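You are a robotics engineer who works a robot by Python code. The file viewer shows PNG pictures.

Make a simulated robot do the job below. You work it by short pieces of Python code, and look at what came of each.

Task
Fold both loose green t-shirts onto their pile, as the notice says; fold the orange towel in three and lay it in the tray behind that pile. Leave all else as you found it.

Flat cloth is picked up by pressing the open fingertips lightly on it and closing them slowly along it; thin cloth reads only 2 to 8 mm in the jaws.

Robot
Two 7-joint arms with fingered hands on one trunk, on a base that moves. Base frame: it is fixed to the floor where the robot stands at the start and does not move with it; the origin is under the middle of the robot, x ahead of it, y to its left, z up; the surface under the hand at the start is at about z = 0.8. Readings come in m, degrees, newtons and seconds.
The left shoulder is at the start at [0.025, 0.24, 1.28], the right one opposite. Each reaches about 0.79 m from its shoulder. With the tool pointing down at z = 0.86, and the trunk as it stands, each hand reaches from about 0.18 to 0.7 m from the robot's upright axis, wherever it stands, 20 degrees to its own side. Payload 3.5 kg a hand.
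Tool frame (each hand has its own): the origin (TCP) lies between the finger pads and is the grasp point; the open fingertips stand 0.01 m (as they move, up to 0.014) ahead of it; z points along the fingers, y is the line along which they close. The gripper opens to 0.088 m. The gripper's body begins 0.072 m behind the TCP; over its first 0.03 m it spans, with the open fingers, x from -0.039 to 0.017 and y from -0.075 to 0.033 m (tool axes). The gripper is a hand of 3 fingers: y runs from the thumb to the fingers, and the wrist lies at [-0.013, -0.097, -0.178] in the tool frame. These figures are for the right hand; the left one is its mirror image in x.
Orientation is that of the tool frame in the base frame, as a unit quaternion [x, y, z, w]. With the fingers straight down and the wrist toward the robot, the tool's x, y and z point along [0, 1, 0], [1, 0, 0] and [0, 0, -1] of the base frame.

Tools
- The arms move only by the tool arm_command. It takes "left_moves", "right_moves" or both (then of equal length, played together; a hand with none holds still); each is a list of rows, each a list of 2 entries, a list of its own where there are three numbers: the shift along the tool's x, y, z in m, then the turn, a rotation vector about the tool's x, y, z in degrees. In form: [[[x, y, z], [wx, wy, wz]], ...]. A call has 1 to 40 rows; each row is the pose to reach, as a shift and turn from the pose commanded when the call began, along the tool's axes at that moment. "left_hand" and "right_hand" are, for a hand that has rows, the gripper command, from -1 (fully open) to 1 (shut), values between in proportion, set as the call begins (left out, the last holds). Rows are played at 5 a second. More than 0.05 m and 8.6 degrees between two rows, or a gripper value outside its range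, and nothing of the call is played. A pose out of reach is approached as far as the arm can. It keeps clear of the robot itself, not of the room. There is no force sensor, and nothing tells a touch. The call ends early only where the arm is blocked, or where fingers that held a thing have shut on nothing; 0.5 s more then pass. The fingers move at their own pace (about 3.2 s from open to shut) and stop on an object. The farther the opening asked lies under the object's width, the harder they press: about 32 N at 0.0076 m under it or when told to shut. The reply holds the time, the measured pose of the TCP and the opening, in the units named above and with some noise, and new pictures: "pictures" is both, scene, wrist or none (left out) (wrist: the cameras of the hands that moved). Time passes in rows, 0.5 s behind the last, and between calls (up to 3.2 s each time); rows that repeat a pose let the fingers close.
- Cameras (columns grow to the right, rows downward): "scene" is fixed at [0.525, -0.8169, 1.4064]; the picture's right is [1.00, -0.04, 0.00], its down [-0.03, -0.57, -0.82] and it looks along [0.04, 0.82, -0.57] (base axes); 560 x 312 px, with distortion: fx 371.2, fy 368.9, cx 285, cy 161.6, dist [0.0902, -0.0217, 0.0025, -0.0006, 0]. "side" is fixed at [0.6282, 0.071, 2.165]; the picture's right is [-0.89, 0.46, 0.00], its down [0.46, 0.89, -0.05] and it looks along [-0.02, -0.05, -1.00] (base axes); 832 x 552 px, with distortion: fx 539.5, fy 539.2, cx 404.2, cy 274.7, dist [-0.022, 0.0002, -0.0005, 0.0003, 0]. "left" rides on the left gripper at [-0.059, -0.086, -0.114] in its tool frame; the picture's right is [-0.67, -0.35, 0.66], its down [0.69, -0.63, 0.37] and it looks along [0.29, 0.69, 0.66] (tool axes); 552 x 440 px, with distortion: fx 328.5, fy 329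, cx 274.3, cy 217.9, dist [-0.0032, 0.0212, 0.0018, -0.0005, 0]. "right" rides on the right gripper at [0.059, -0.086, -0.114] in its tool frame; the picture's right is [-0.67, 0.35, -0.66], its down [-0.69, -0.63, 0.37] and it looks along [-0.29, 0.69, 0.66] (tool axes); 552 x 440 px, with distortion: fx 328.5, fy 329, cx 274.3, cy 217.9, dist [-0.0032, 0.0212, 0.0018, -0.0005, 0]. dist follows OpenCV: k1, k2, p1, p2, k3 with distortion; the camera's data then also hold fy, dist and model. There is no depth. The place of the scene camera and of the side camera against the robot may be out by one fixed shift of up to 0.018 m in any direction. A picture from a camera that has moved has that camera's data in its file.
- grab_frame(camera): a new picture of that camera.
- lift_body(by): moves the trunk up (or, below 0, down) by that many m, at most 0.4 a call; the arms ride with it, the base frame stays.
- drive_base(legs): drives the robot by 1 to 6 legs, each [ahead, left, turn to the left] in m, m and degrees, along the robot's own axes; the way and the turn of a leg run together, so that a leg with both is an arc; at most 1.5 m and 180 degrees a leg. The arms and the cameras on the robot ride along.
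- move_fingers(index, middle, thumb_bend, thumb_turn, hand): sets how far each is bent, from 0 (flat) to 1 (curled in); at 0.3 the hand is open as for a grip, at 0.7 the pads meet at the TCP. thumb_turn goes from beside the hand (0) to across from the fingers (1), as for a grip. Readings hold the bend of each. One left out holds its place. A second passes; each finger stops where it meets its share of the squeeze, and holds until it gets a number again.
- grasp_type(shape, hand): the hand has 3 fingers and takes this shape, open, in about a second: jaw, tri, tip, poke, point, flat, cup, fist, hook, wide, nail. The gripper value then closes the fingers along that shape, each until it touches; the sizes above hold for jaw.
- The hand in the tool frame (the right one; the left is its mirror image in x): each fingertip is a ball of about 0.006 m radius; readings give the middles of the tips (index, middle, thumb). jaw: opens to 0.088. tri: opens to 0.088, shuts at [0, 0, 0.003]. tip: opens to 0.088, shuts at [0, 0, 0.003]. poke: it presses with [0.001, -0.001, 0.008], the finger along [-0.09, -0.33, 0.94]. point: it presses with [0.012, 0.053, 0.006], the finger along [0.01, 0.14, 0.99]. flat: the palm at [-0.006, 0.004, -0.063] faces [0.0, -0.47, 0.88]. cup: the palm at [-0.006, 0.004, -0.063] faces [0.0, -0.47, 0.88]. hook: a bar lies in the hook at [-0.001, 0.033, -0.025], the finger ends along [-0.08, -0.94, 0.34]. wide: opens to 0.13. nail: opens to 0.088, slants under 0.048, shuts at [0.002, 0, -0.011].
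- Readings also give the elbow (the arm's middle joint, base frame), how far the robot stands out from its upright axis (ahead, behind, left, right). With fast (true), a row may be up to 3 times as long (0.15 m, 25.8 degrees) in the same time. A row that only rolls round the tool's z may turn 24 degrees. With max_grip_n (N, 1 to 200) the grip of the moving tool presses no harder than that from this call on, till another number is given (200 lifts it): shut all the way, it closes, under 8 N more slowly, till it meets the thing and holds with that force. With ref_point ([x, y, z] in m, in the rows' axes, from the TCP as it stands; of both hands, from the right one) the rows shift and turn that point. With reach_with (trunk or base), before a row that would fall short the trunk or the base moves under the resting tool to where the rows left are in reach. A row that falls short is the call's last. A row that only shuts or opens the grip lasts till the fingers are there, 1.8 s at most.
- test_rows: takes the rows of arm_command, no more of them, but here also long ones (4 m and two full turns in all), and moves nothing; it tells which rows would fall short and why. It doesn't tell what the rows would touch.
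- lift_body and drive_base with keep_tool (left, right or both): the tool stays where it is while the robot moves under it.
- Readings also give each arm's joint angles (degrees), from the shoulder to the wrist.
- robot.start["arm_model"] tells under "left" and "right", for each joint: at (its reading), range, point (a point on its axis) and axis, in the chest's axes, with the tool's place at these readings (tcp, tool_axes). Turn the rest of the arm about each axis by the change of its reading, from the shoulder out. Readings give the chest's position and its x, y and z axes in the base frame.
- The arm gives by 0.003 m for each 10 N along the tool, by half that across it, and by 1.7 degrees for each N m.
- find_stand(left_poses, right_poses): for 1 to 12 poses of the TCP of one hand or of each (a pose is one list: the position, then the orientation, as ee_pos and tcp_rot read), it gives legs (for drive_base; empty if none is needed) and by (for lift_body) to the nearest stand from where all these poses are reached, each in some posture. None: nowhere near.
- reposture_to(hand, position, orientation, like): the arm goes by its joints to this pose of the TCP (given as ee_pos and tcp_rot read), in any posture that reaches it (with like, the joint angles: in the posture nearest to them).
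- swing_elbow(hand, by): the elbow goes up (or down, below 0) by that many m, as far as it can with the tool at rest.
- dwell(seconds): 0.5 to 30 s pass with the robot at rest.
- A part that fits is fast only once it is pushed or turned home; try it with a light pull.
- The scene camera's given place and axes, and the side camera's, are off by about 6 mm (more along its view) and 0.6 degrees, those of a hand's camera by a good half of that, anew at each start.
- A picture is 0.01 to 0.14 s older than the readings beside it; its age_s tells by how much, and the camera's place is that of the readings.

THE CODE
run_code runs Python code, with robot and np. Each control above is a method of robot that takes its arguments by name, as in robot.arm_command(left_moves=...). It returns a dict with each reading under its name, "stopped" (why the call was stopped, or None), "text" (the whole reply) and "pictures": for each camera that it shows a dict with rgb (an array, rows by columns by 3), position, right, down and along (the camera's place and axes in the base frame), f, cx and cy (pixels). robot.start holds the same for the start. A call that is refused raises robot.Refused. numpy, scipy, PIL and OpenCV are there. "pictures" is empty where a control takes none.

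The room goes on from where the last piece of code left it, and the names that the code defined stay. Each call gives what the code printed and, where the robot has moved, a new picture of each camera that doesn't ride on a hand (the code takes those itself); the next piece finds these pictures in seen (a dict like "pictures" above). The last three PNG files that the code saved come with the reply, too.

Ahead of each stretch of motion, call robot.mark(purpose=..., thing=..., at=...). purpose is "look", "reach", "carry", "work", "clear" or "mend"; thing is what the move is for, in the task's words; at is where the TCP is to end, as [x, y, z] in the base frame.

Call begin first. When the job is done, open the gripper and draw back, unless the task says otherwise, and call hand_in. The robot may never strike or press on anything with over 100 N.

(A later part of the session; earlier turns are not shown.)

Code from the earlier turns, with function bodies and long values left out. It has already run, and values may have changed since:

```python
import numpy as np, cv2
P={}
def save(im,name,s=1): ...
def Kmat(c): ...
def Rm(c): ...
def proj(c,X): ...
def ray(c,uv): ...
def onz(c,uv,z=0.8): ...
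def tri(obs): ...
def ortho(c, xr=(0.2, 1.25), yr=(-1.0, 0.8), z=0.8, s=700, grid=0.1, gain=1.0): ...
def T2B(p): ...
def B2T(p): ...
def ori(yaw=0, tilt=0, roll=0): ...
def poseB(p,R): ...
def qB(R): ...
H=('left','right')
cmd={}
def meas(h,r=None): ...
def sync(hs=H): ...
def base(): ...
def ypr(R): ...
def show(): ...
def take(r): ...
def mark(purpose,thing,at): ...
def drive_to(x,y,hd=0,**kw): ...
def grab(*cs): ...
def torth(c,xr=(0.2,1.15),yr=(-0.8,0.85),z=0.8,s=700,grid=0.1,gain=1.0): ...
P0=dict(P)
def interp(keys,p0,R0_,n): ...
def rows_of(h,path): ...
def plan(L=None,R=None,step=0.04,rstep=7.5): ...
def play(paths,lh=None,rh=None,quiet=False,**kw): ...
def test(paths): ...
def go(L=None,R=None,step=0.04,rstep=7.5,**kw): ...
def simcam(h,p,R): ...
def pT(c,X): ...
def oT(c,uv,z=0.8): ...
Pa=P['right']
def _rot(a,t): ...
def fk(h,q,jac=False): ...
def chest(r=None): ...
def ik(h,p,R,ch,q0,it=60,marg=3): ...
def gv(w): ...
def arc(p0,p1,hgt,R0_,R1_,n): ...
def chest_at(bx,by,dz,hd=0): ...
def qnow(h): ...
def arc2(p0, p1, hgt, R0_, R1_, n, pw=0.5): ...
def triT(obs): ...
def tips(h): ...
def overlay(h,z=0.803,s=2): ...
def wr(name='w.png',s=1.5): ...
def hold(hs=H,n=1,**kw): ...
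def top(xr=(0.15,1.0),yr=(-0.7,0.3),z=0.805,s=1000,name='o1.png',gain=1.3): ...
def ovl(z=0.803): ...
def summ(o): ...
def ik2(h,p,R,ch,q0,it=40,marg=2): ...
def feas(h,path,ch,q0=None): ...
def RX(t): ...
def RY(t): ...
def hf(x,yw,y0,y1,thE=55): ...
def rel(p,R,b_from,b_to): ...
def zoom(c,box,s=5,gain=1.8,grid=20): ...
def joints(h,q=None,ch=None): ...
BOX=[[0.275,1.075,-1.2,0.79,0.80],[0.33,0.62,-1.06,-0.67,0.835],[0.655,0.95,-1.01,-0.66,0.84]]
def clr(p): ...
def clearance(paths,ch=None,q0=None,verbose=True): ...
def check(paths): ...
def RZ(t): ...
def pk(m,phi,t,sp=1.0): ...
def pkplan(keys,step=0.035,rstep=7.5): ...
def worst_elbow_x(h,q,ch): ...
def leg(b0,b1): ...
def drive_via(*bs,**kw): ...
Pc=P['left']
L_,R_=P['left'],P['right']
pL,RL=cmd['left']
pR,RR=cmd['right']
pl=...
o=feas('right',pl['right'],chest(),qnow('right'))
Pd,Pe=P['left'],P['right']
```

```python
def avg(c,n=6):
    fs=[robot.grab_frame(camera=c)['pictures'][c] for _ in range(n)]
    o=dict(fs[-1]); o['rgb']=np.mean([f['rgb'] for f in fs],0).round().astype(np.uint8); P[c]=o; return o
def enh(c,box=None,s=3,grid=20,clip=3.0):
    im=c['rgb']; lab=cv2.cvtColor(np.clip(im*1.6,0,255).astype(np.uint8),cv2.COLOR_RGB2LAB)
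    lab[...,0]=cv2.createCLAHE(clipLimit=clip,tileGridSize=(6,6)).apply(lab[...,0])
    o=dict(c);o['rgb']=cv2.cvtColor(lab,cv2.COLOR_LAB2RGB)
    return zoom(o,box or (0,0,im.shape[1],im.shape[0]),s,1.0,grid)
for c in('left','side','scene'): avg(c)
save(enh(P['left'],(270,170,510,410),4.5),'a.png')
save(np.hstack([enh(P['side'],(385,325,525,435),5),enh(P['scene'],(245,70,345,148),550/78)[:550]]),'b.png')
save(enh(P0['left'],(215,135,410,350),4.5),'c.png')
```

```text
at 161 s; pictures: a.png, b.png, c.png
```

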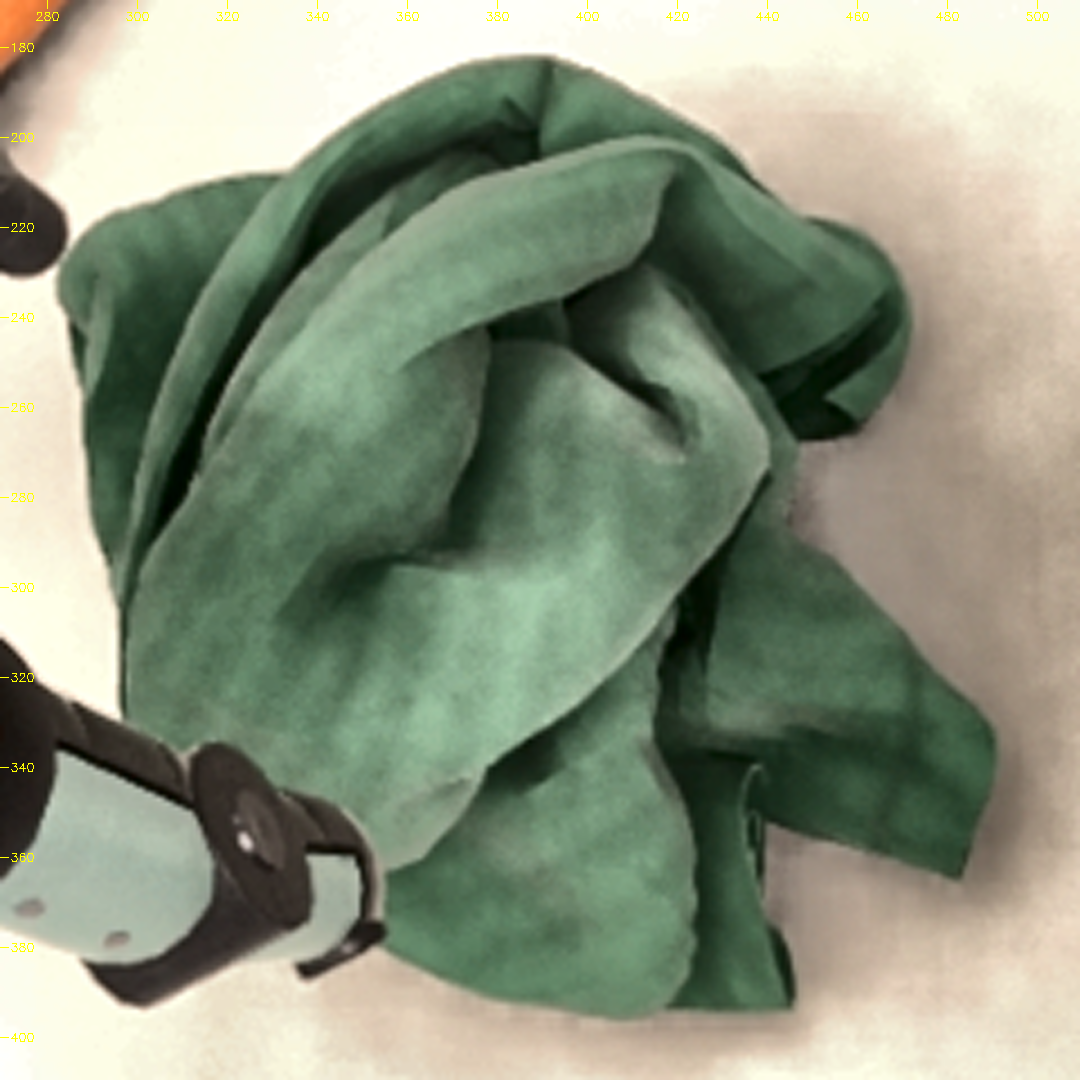

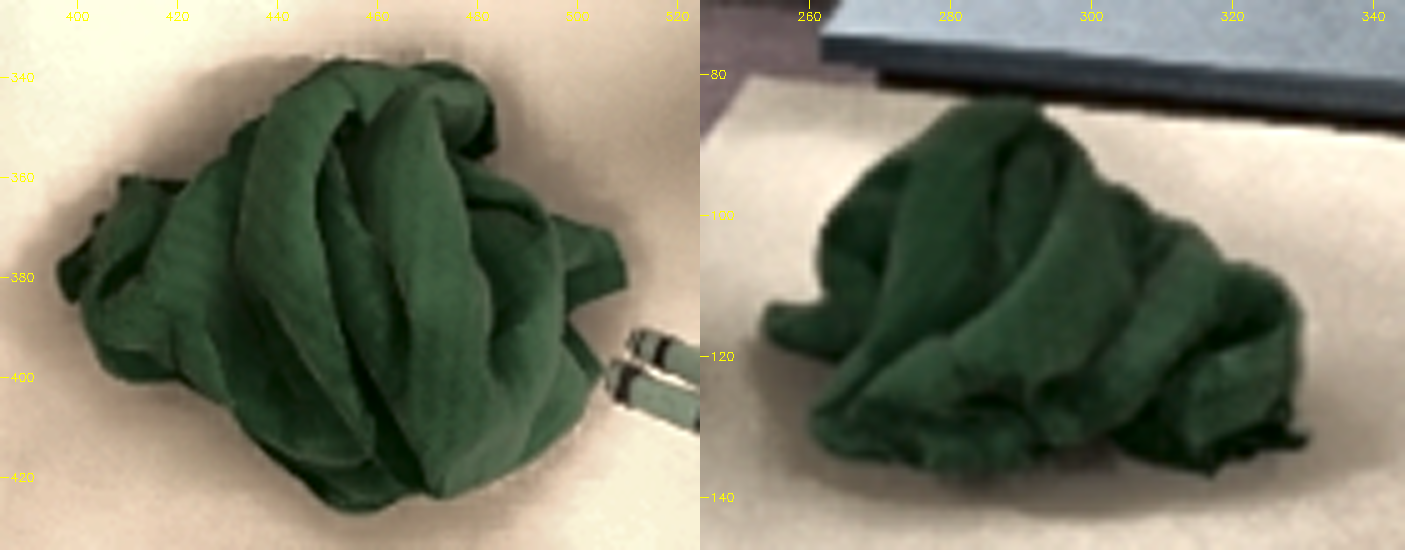

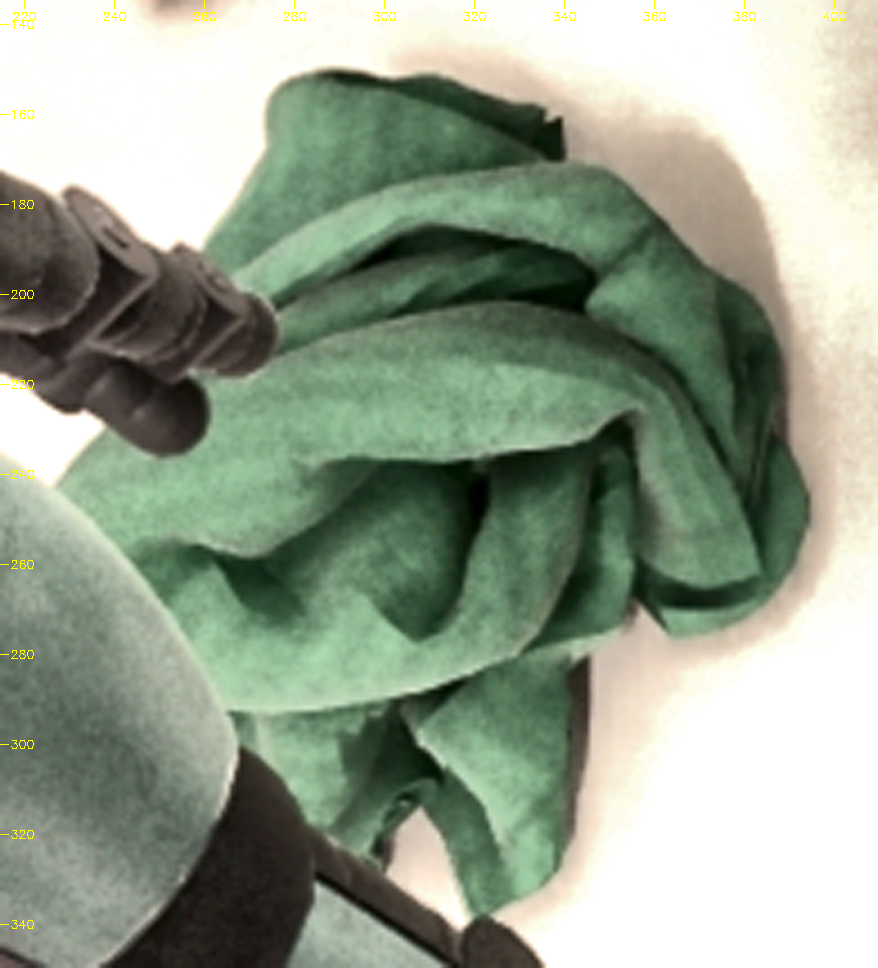

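```python
print(triT([(P['left'],(483,364)),(P['side'],(509.5,382)),(P0['left'],(322,339))]))
print(triT([(P['left'],(490,333)),(P['side'],(507,371)),(P0['left'],(338,328))]))
print(triT([(P['left'],(490,333)),(P['scene'],(254,113))]))
print(triT([(P['left'],(440,335)),(P['side'],(497,377)),(P0['left'],(308,299))]))
print('heap top',triT([(P['side'],(466,370)),(P['scene'],(287,84))]))
save(torth(P['left'],xr=(0.3,0.7),yr=(0.3,0.7),z=0.815,s=2000,gain=2.0,grid=0.05),'o1.png')
```

```text
(array([0.3745, 0.4787, 0.8047]), [array([ 0.6, -0.1]), array([-1. , -0.6]), array([-1.5,  1.8])])
(array([0.3763, 0.4502, 0.8112]), [array([ 0.7, -1.4]), array([-1.2, -0.3]), array([-1.5,  2.8])])
(array([0.3699, 0.4505, 0.8189]), [array([6.2, 0.5]), array([ 1.2, -0.4])])
(array([0.4082, 0.464 , 0.8357]), [array([ -0.9, -11.4]), array([-0.8,  3.2]), array([1.3, 6.7])])
heap top (array([0.4878, 0.4076, 0.9524]), [array([-1.2,  0.5]), array([-1. , -0.1])])
at 161 s; pictures: o1.png
```

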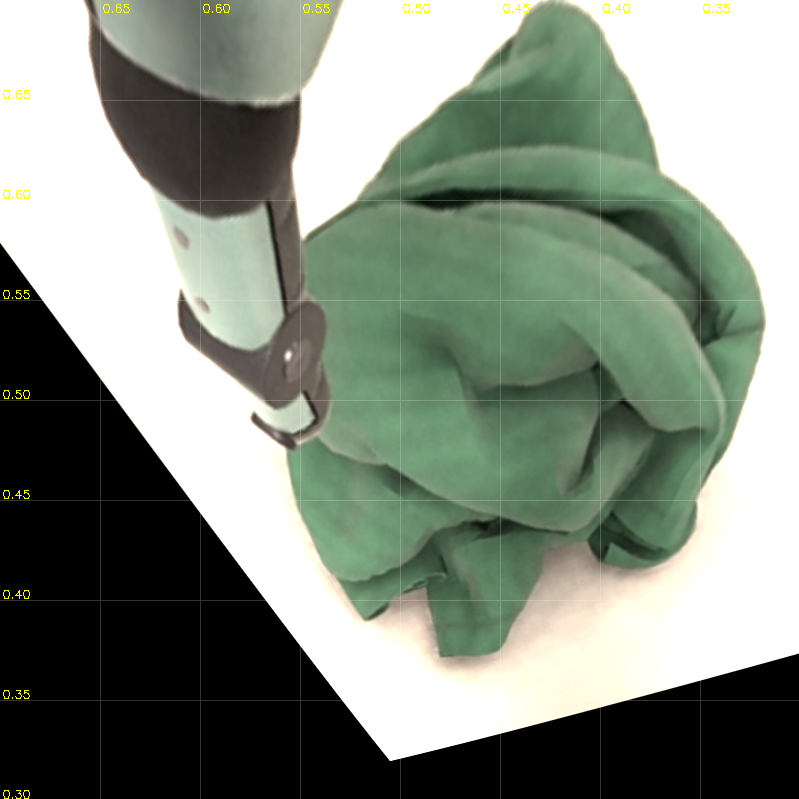

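```python
G=np.array([0.387,0.464,0.809]);O=ori(-80,0,8)
mark('reach','crumpled t-shirt, protruding corner',G)
pl=plan(L=[([0.365,0.47,0.93],ori(-62,2,5)),(G+[-0.004,0,0.04],O)],R=[([0.38,0.2,1.05],ori(20,5)),([0.36,0.15,1.04],ori(40,5))],step=[0.04,0.03])
p2={'left':pl['left']+[(G,O)],'right':pl['right']+pl['right'][-1:]}
if check(p2):
    play(pl,lh=gv(0.055),rh=gv(0.055),pictures='wrist'); ovl(0.805)
```

```text
clear left {'elbow': 0.172, 'fore': 0.142, 'wrist': 0.135, 'cam': 0.088} ikerr 0.0
 clear right {'elbow': 0.286, 'fore': 0.303, 'wrist': 0.357, 'cam': 0.322} ikerr 0.0
t 163.8 stopped None base [-0.079  0.5    1.266] chest [-0.085  0.498  1.209]
  left [0.3822 0.4626 0.8494] err [-0.0008 -0.0014  0.0004] ypr [-80.1  -0.2   8. ] w 0.0555 elb [0.17 0.78 1.  ] q [45, 17, -46, 87, 72, -75, -8]
  right [0.3598 0.1491 1.0405] err [-0.0002 -0.0009  0.0005] ypr [39.8  5.4  0.1] w 0.0555 elb [ 0.03 -0.01  1.1 ] q [13, 67, 10, 113, 111, -88, 11]
at 164 s; pictures: scene, side, w.png
```

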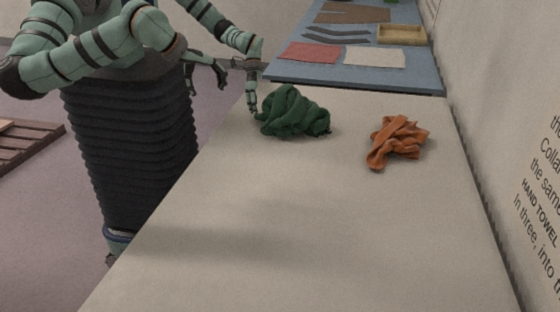

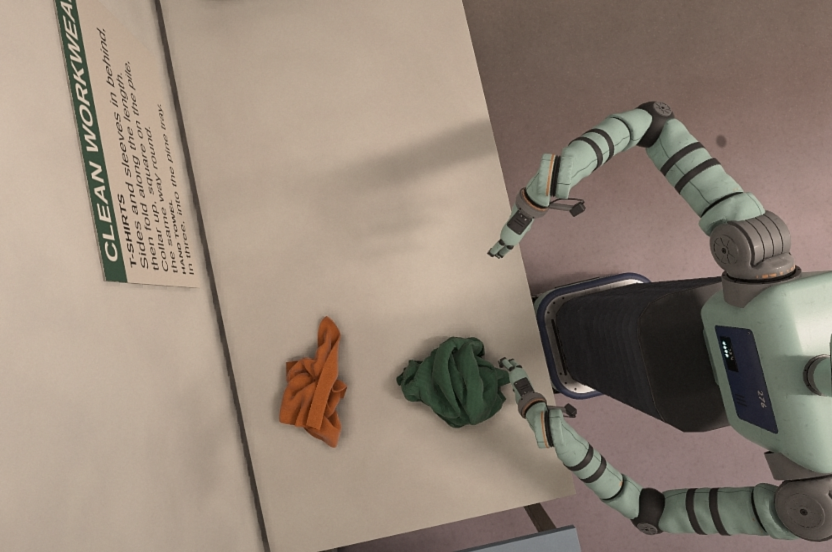

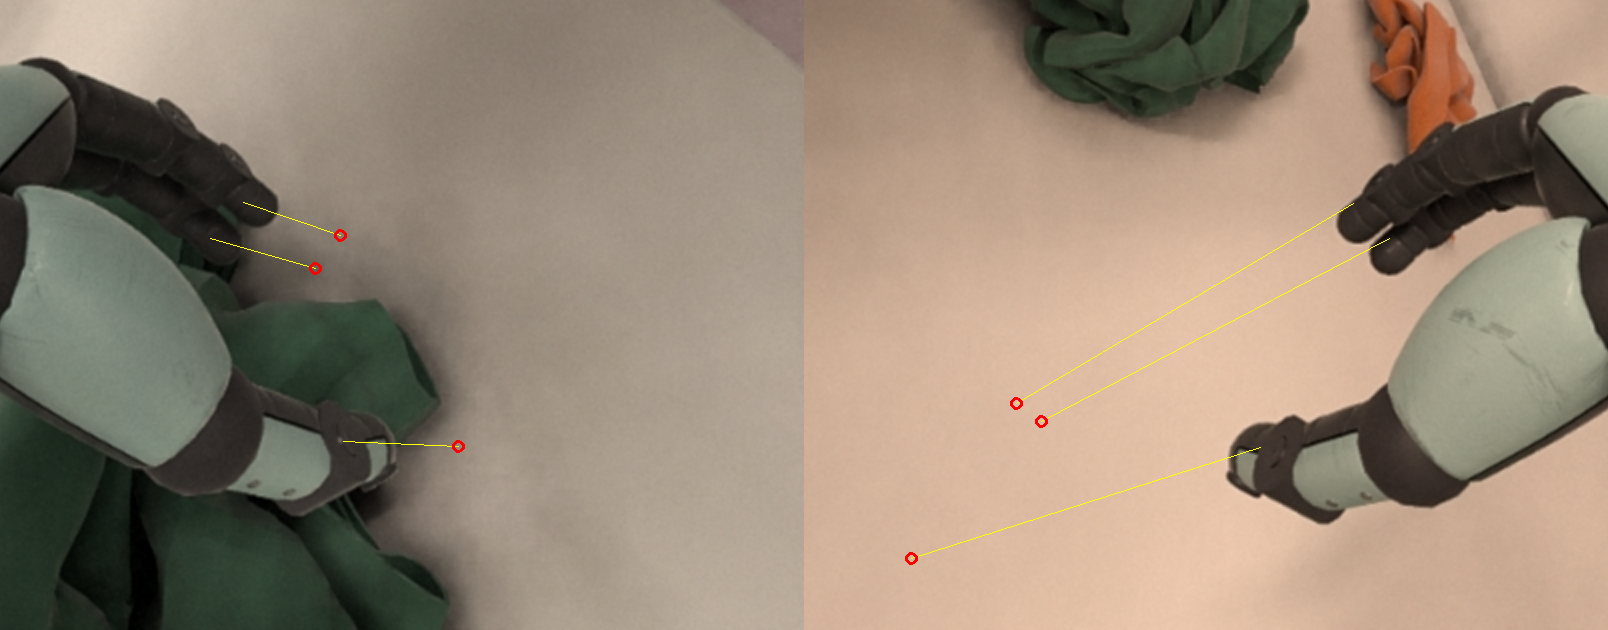

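```python
G=np.array([0.390,0.463,0.8105])
go(L=[(G+[0,0,0.01],O),(G,O)],step=[0.02,0.005],quiet=True)
mark('work','lift the crumpled t-shirt by its edge to let it hang out',[0.44,0.48,1.62])
hold(('left',),lh=1)
pl=plan(L=[([0.375,0.46,0.88],ori(-76,5,6)),([0.41,0.45,1.15],ori(-60,30))],step=[0.02,0.04])
if check(pl): play(pl,pictures='both'); grab('right'); wr()
```

```text
t 168.1 stopped None base [-0.079  0.5    1.266] chest [-0.085  0.498  1.209]
  left [0.389  0.4627 0.8121] err [-0.001  -0.0003  0.0016] ypr [-80.1  -0.2   8. ] w 0.0 elb [0.17 0.77 0.99] q [44, 15, -47, 80, 70, -69, -15]
  right [0.3598 0.1492 1.0406] err [-0.0002 -0.0008  0.0006] ypr [39.8  5.4  0.1] w 0.0555 elb [ 0.03 -0.01  1.1 ] q [13, 67, 10, 113, 111, -88, 11]
 clear left {'elbow': 0.175, 'fore': 0.153, 'wrist': 0.152, 'cam': 0.106} ikerr 0.0
t 170.9 stopped None base [-0.079  0.5    1.266] chest [-0.085  0.498  1.209]
  left [0.4095 0.4486 1.1509] err [-0.0005 -0.0014  0.0009] ypr [-60.2  29.7   0. ] w 0.0 elb [0.23 0.8  1.07] q [59, 22, -25, 108, 78, -80, 28]
  right [0.36   0.1493 1.0404] err [-0.     -0.0007  0.0004] ypr [39.8  5.3 -0. ] w 0.0555 elb [ 0.03 -0.01  1.1 ] q [13, 67, 10, 113, 111, -88, 11]
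at 171 s; pictures: scene, side, w.png
```

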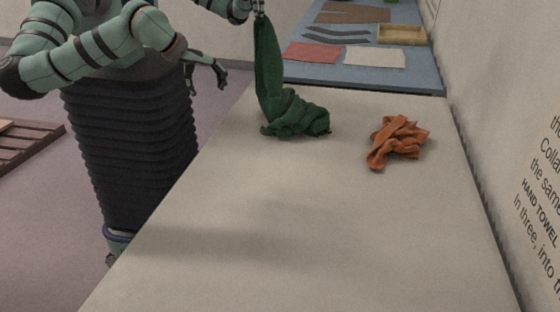

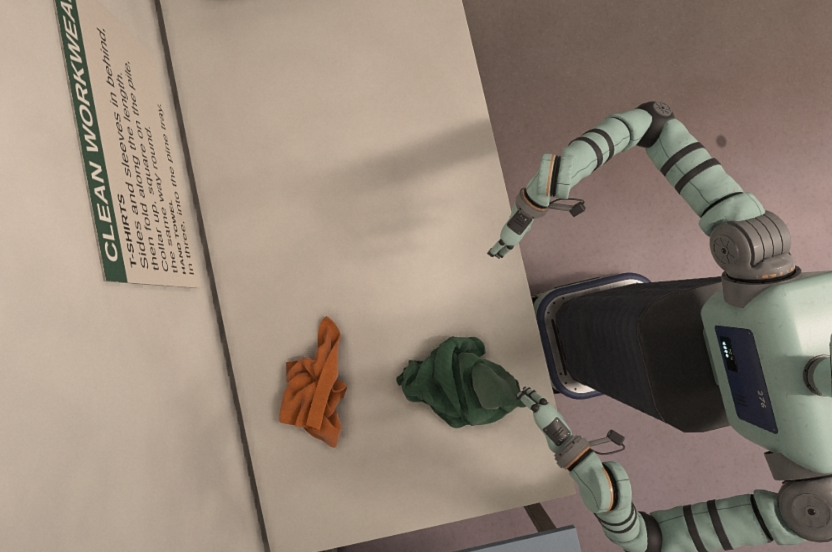

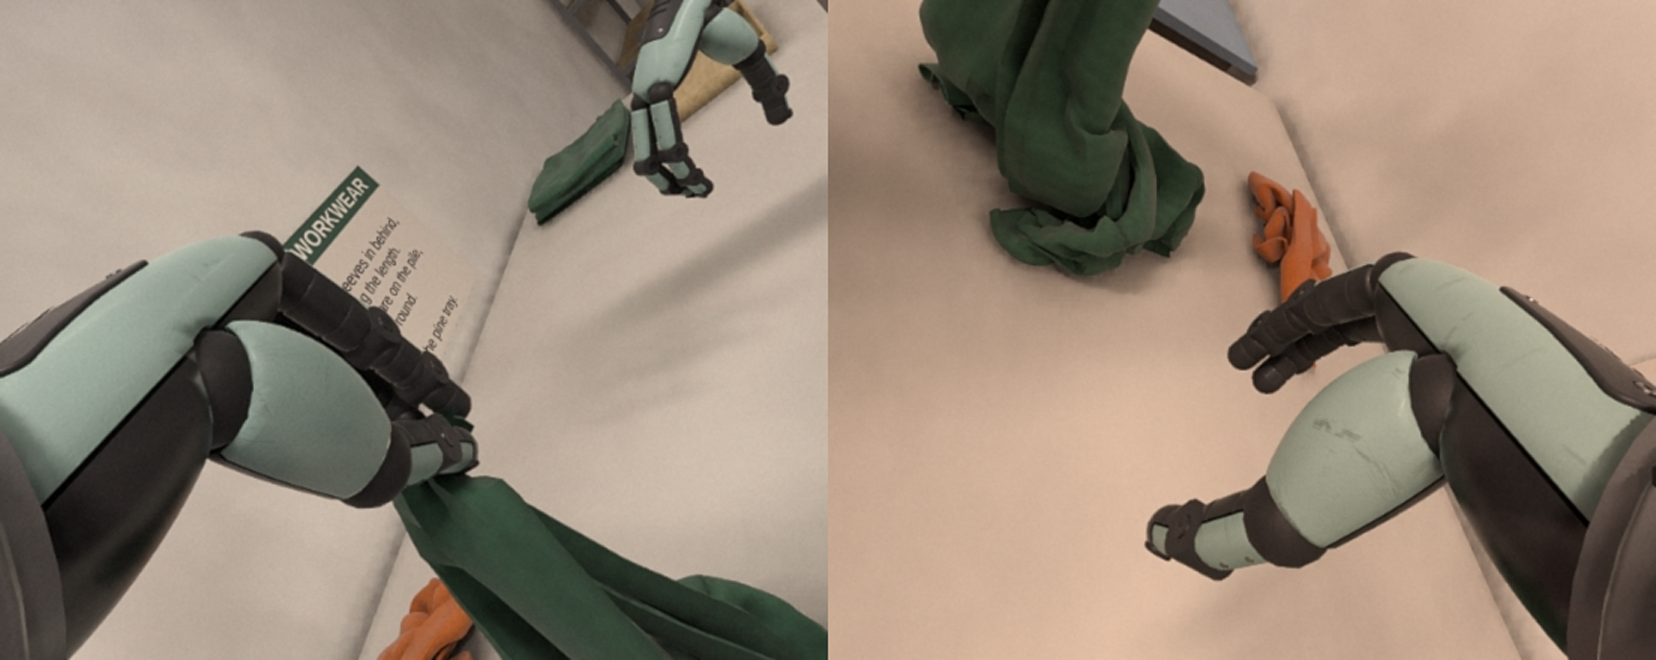

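```python
pl=plan(L=[([0.45,0.50,1.42],ori(-50,55)),([0.45,0.52,1.68],ori(-45,75))],R=[([0.37,0.13,1.10],ori(45,20)),([0.38,0.12,1.17],ori(50,38))],step=0.04)
if check(pl):
    play(pl); robot.dwell(seconds=0.5) if False else None
    avg('right',3); avg('scene',3); avg('left',2)
    save(enh(P['right'],None,2),'a.png'); save(enh(P['scene'],(200,0,380,160),5),'b.png')
```

```text
clear left {'elbow': 0.241, 'fore': 0.289, 'wrist': 0.431, 'cam': 0.41} ikerr 0.0
 clear right {'elbow': 0.302, 'fore': 0.309, 'wrist': 0.361, 'cam': 0.327} ikerr 0.0
t 175.3 stopped None base [-0.079  0.5    1.266] chest [-0.085  0.498  1.21 ]
  left [0.4498 0.5179 1.6812] err [-0.0002 -0.0021  0.0012] ypr [-45.1  74.7  -0. ] w 0.0 elb [0.24 0.73 1.37] q [114, 26, -2, 60, 68, -60, 20]
  right [0.3793 0.1195 1.1701] err [-0.0007 -0.0005  0.0001] ypr [49.9 37.8 -0.1] w 0.0555 elb [0.04 0.   1.07] q [18, 58, 29, 100, 136, -89, -11]
at 177 s; pictures: scene, side, a.png, b.png
```

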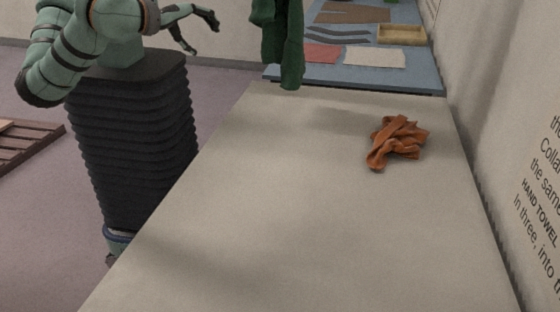

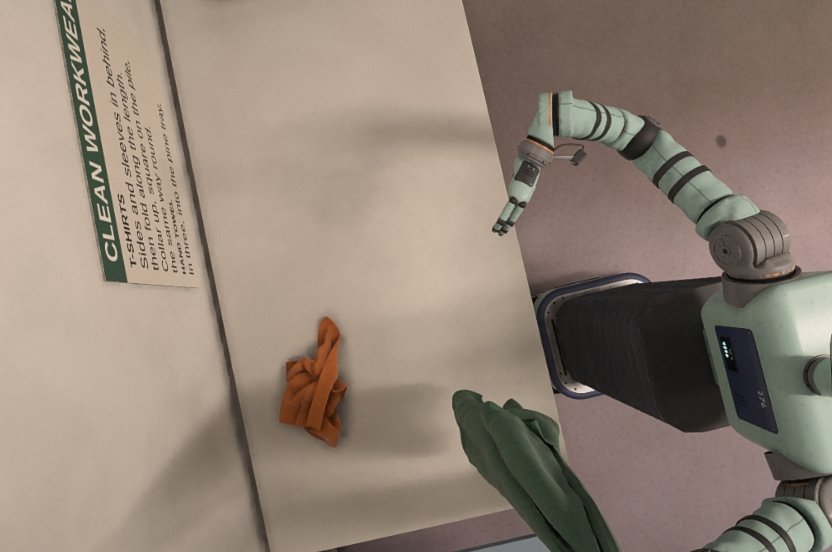

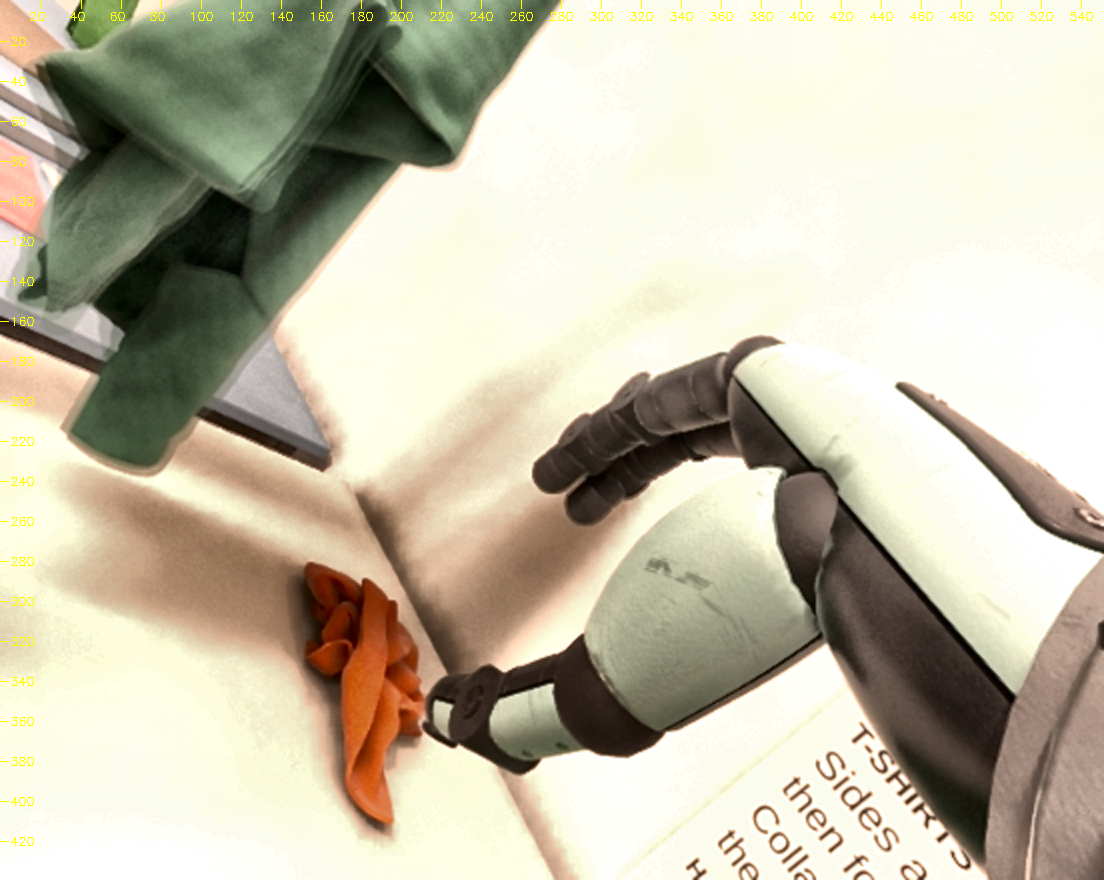

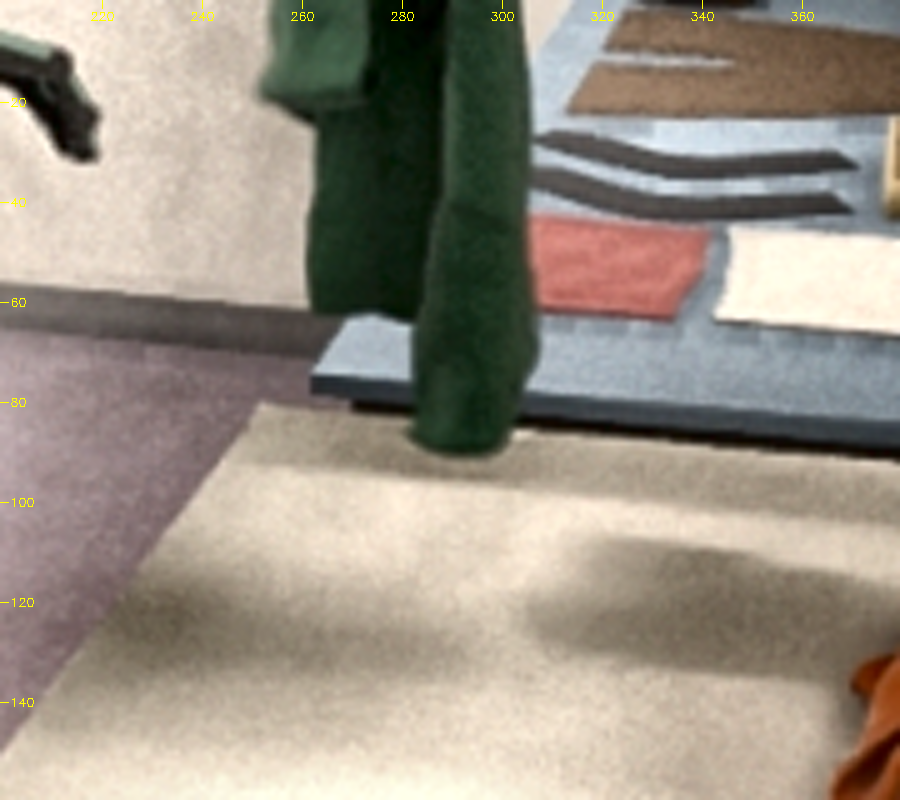

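```python
def upright(c,target,f=520,W=800,Hh=900,gain=1.7,clahe=2.0):
    pos=c['position']; a=T2B(target)-pos; a/=np.linalg.norm(a); r=np.cross(a,[0,0,1.]); r/=np.linalg.norm(r); d=np.cross(a,r)
    u,v=np.meshgrid(np.arange(W)-W/2,np.arange(Hh)-Hh/2)
    X=pos+(a+u[...,None]/f*r+v[...,None]/f*d)
    uv=proj(c,X).astype(np.float32)
    im=cv2.remap(c['rgb'],uv[...,0],uv[...,1],cv2.INTER_CUBIC)
    im=np.clip(255*(im/255.*gain)**0.8,0,255).astype(np.uint8)
    if clahe:
        lab=cv2.cvtColor(im,cv2.COLOR_RGB2LAB); lab[...,0]=cv2.createCLAHE(clipLimit=clahe,tileGridSize=(6,6)).apply(lab[...,0]); im=cv2.cvtColor(lab,cv2.COLOR_LAB2RGB)
    vc=dict(position=pos,right=r,down=d,along=a,f=f,fy=f,cx=W/2,cy=Hh/2,dist=np.zeros(5),rgb=im)
    return vc
def vshow(vcs,name): save(np.hstack([zoom(v,(0,0,v['rgb'].shape[1],v['rgb'].shape[0]),1,1.0,100) for v in vcs]),name)
grab('right','left','scene','side')
V=[upright(P['right'],[0.45,0.52,1.15],800,700,900),upright(P['scene'],[0.45,0.52,1.05],1500,500,900),upright(P['side'],[0.45,0.52,1.15],1500,500,900)]
vshow(V,'a.png'); save(P['left']['rgb'],'l.png',1.5)
```

```text
at 180 s; pictures: a.png, l.png
```

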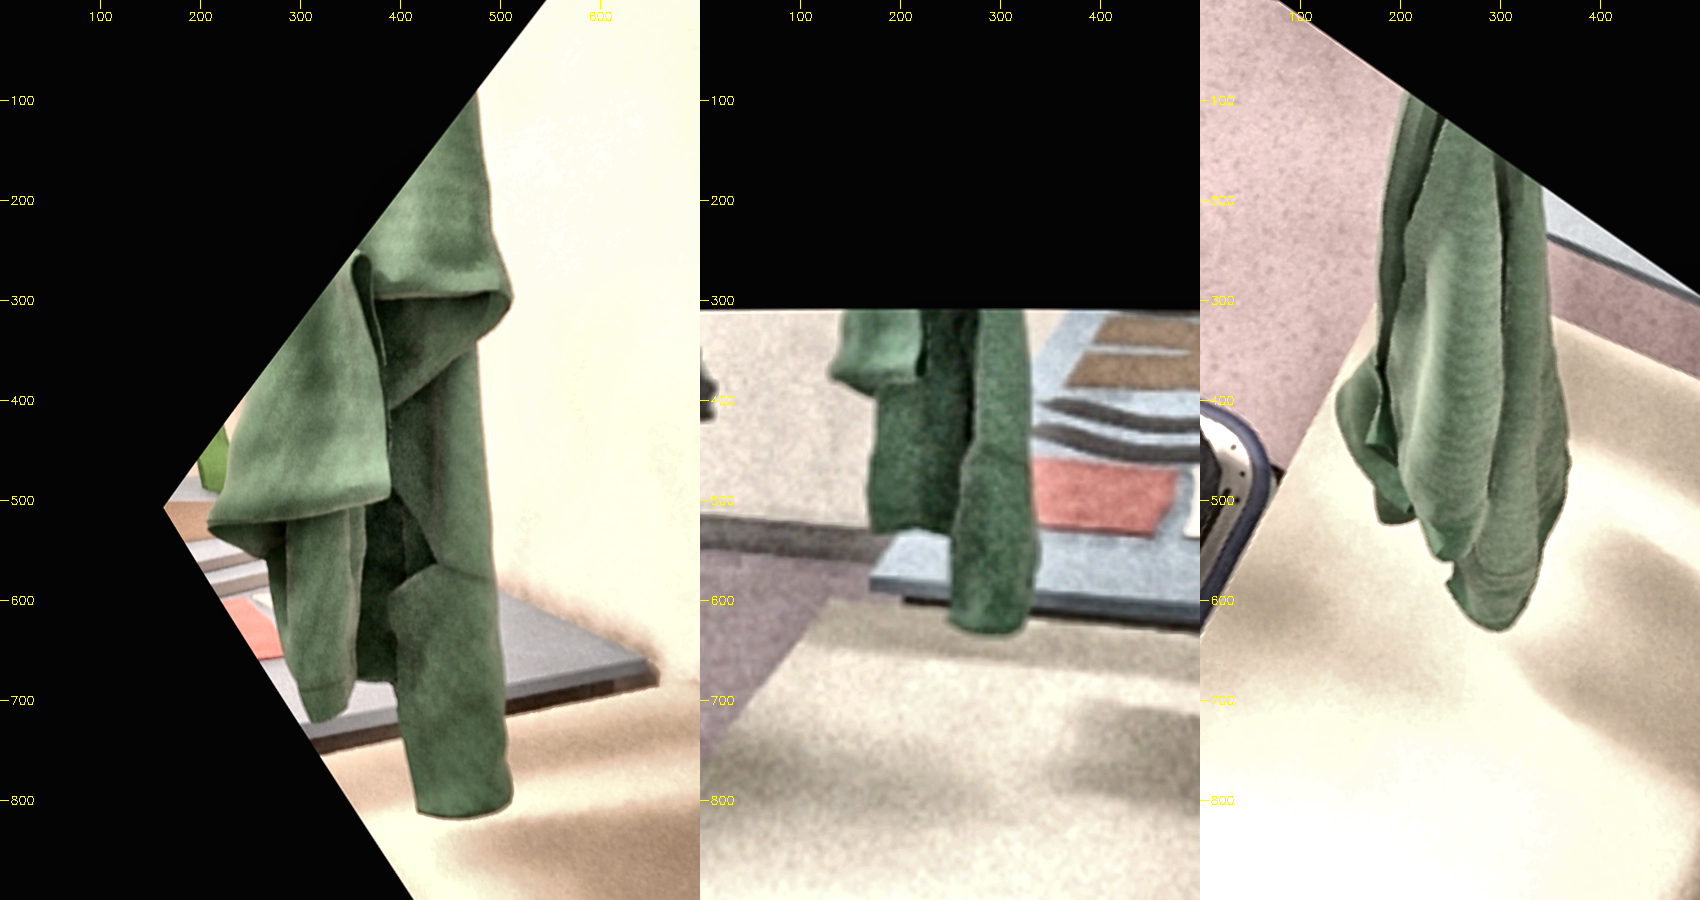

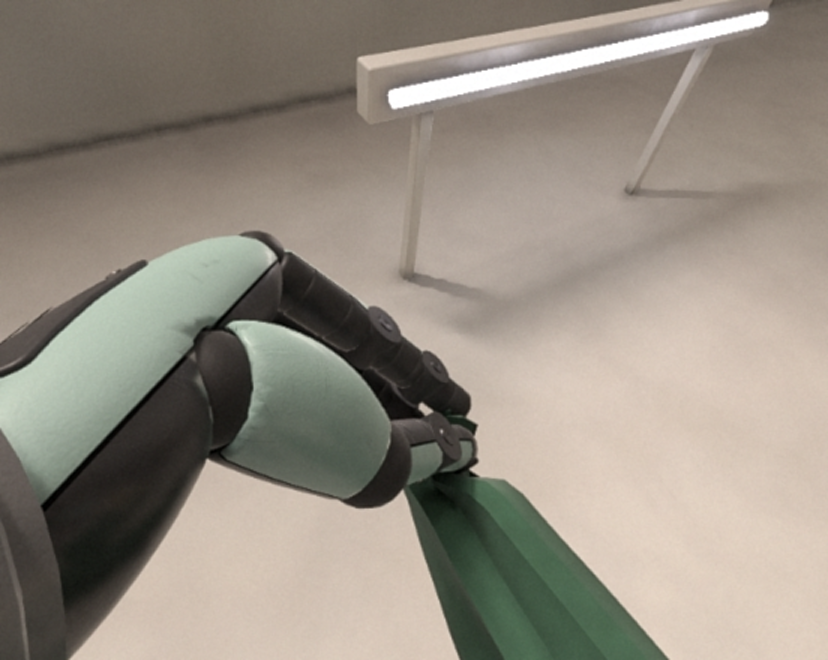

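```python
R1=P['right']; V1=V[0]
mark('reach','t-shirt, second hem corner',[0.45,0.27,1.27])
pl=plan(R=[([0.45,0.26,1.27],ori(68,52))],step=0.035)
if check(pl):
    play(pl); grab('right','side','scene')
    V=[upright(P['right'],[0.46,0.52,1.25],650,900,950),upright(P['side'],[0.45,0.52,1.2],2200,700,950)]
    vshow(V,'a.png')
```

```text
clear right {'elbow': 0.275, 'fore': 0.305, 'wrist': 0.408, 'cam': 0.394} ikerr 0.0
t 181.7 stopped None base [-0.079  0.5    1.266] chest [-0.084  0.499  1.21 ]
  left [0.4507 0.5186 1.6809] err [ 0.0007 -0.0014  0.0009] ypr [-45.1  74.7  -0.1] w 0.0 elb [0.24 0.73 1.37] q [114, 26, -2, 61, 68, -60, 20]
  right [0.4499 0.2603 1.2703] err [-0.0001  0.0003  0.0003] ypr [68.3 51.7 -0. ] w 0.0555 elb [0.18 0.06 1.11] q [49, 50, 9, 88, 140, -85, -14]
at 182 s; pictures: scene, side, a.png
```

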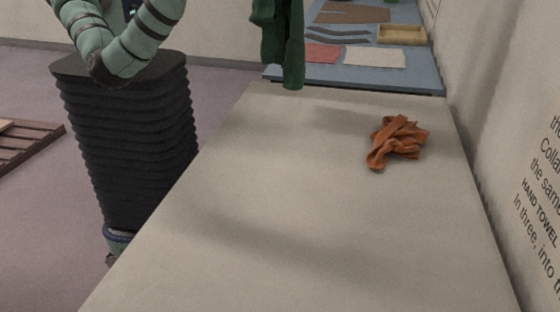

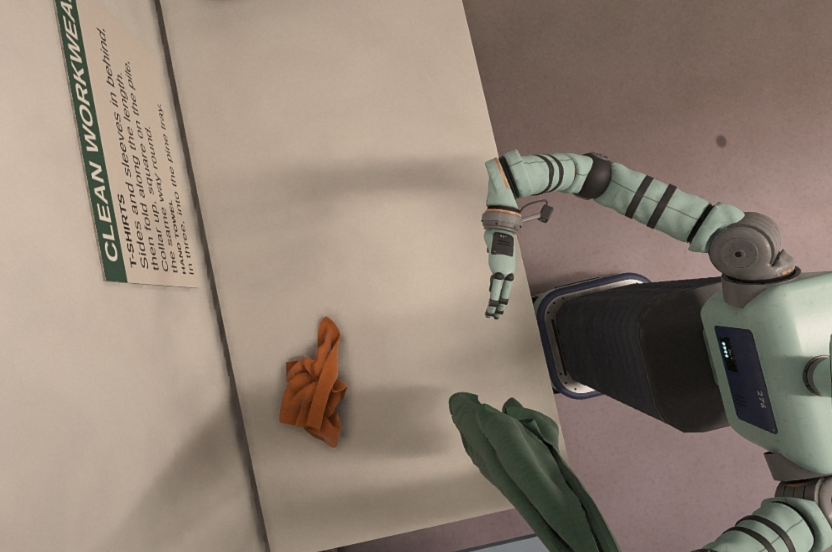

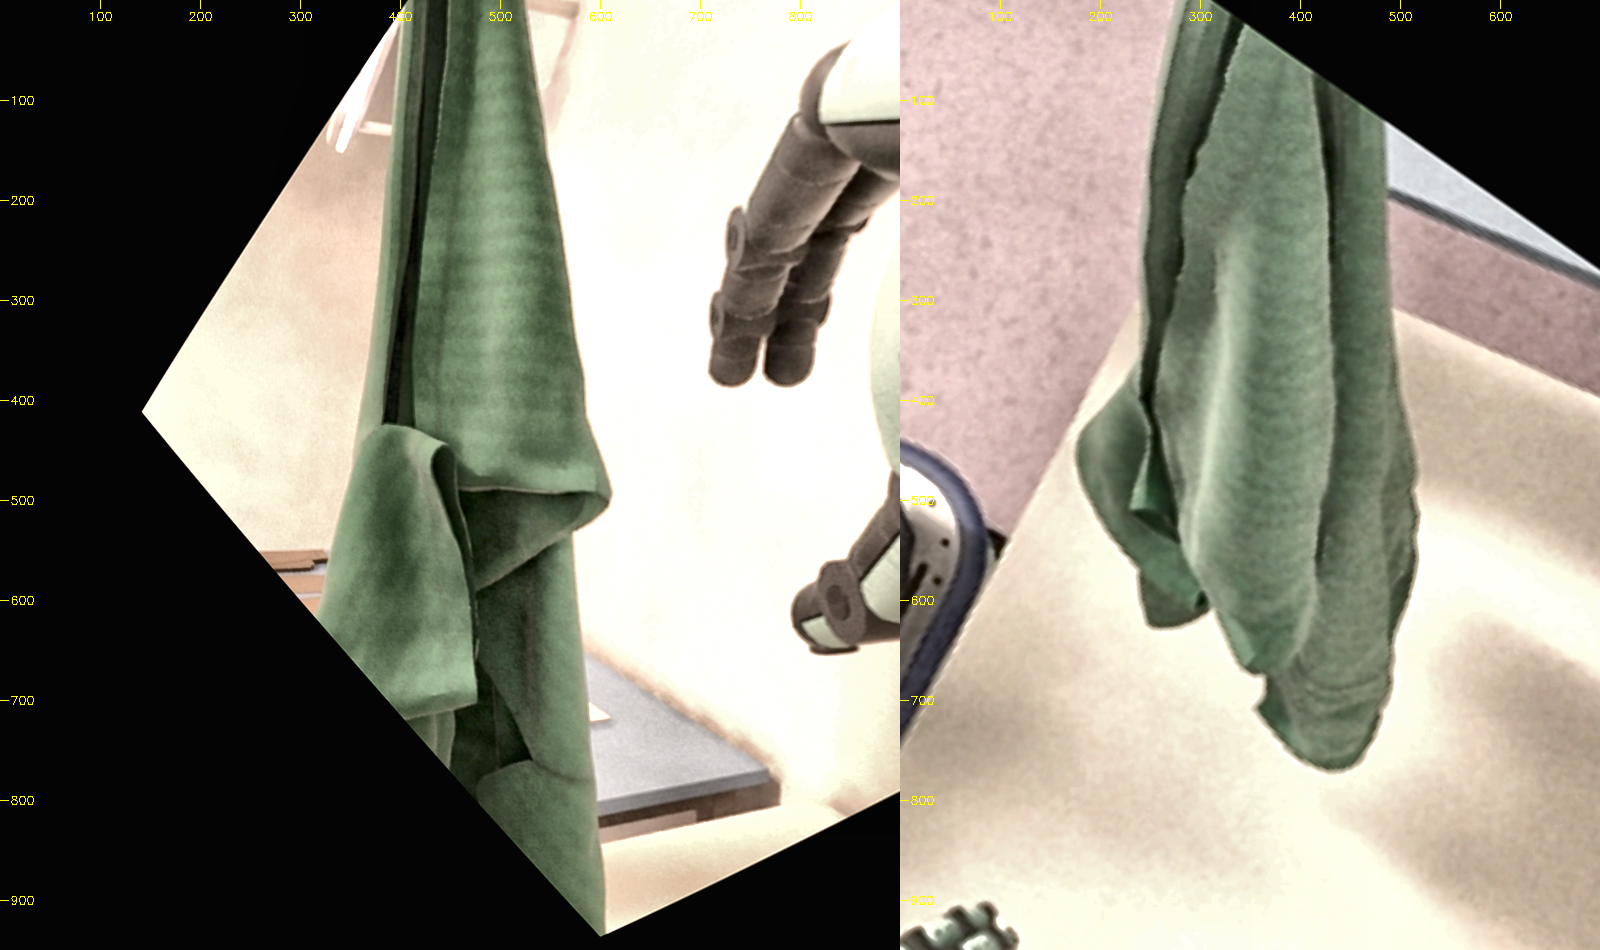

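```python
def epi(vA,pts,vB,d0=0.2,d1=0.6):
    im=vB['rgb'].copy(); cols=[(255,0,0),(255,255,0),(0,200,255),(255,0,255),(255,128,0),(255,255,255),(0,0,255)]
    for i,uv in enumerate(pts):
        d=ray(vA,uv)[0]; ts=np.arange(d0,d1+1e-6,0.02); X=vA['position']+ts[:,None]*d; U=proj(vB,X)
        for t,u in zip(ts,U):
            cv2.circle(im,tuple(map(int,u)),2,cols[i%7],-1)
            if abs(t*10-round(t*10))<1e-3: cv2.putText(im,'%.1f'%t,(int(u[0])+3,int(u[1])),0,0.4,cols[i%7],1)
    o=dict(vB);o['rgb']=im;return o
V2=V[0];S2=V[1]
pts=[(412,425),(412,485),(460,490),(540,490),(610,495),(476,703),(440,445)]
vshow([epi(V2,pts,S2,0.26,0.5),epi(V2,pts,V1,0.26,0.5)|{'rgb':np.pad(epi(V2,pts,V1,0.26,0.5)['rgb'],((0,50),(0,0),(0,0)))}],'a.png')
print(triT([(V2,(476,703)),(V1,(390,496))]),triT([(V2,(610,495)),(V1,(513,296))]),triT([(V2,(440,445)),(V1,(360,256))]),triT([(V2,(535,762)),(V1,(437,565))]))
```

```text
(array([0.4635, 0.4866, 1.1239]), [array([-2.1, -1.1]), array([1.9, 0.9])]) (array([0.5208, 0.4438, 1.2435]), [array([-2.9, -1.1]), array([2.5, 0.9])]) (array([0.4462, 0.4957, 1.2686]), [array([-0.5, -0.4]), array([0.4, 0.4])]) (array([0.5121, 0.5122, 1.0695]), [array([-2.2, -1. ]), array([2.1, 0.7])])
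at 182 s; pictures: a.png
```

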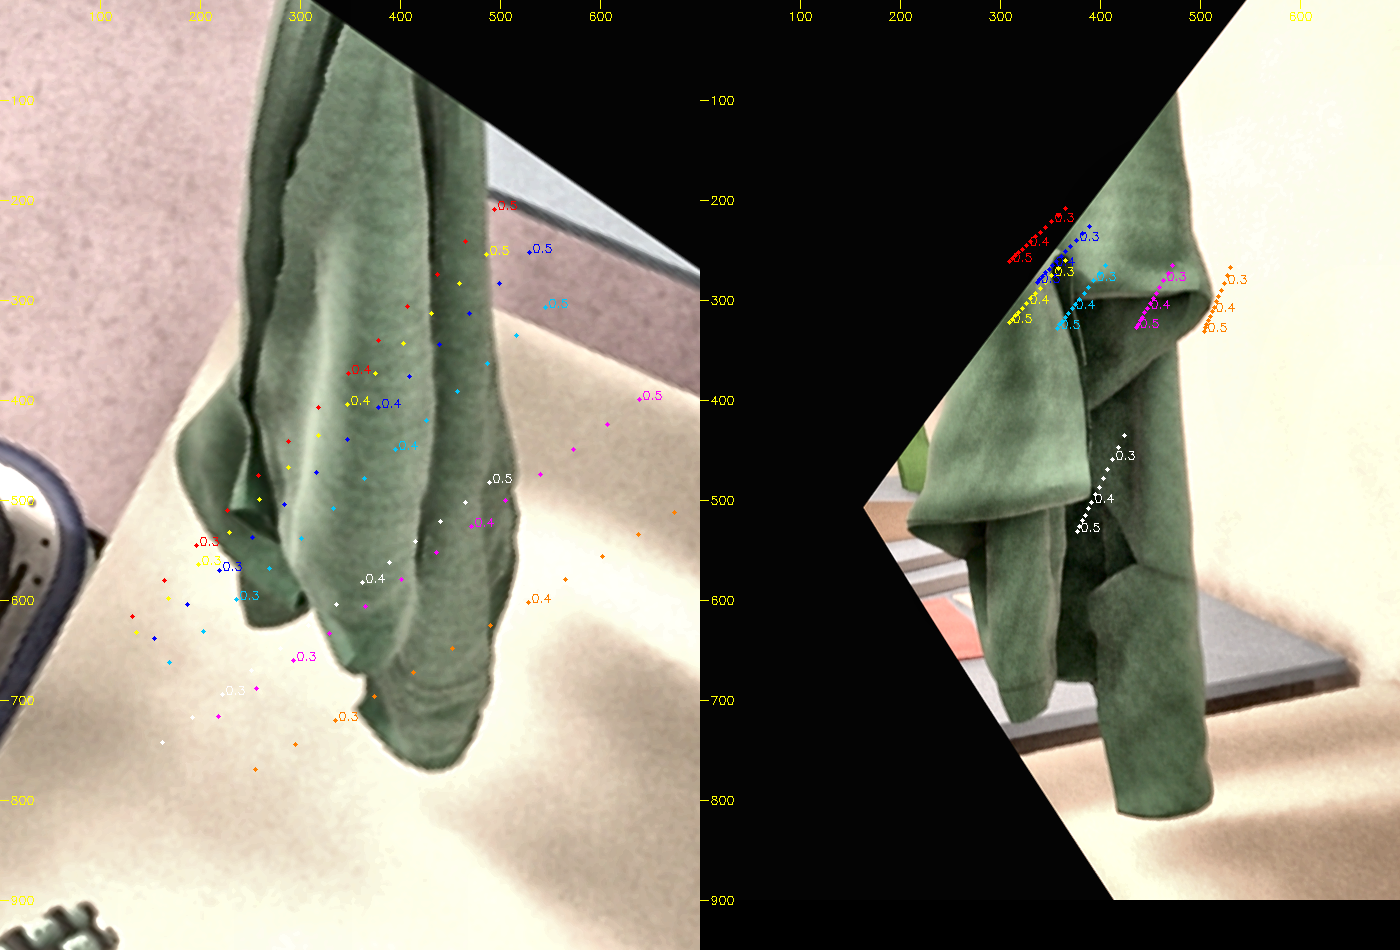

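```python
Vz=upright(R1,[0.44,0.53,1.05],1900,900,900,gain=2.0,clahe=4)
grab('scene')
Sz=upright(P['scene'],[0.45,0.52,1.04],3600,700,900,gain=2.5,clahe=3)
vshow([Vz,Sz],'a.png')
print('shoulder',triT([(V1,(208,525)),(S2,(180,445))]),triT([(V1,(208,525)),(P['scene'],(251,17))]))
print('collar',triT([(V1,(315,722)),(S2,(250,625))]))
```

```text
shoulder (array([0.355 , 0.5233, 1.1091]), [array([-4.6, -1.2]), array([4. , 3.9])]) (array([0.3542, 0.5097, 1.1144]), [array([-0.8, -5.6]), array([0. , 1.2])])
collar (array([0.4089, 0.4796, 0.9929]), [array([-1.1, -0.3]), array([0.7, 1. ])])
at 183 s; pictures: a.png
```

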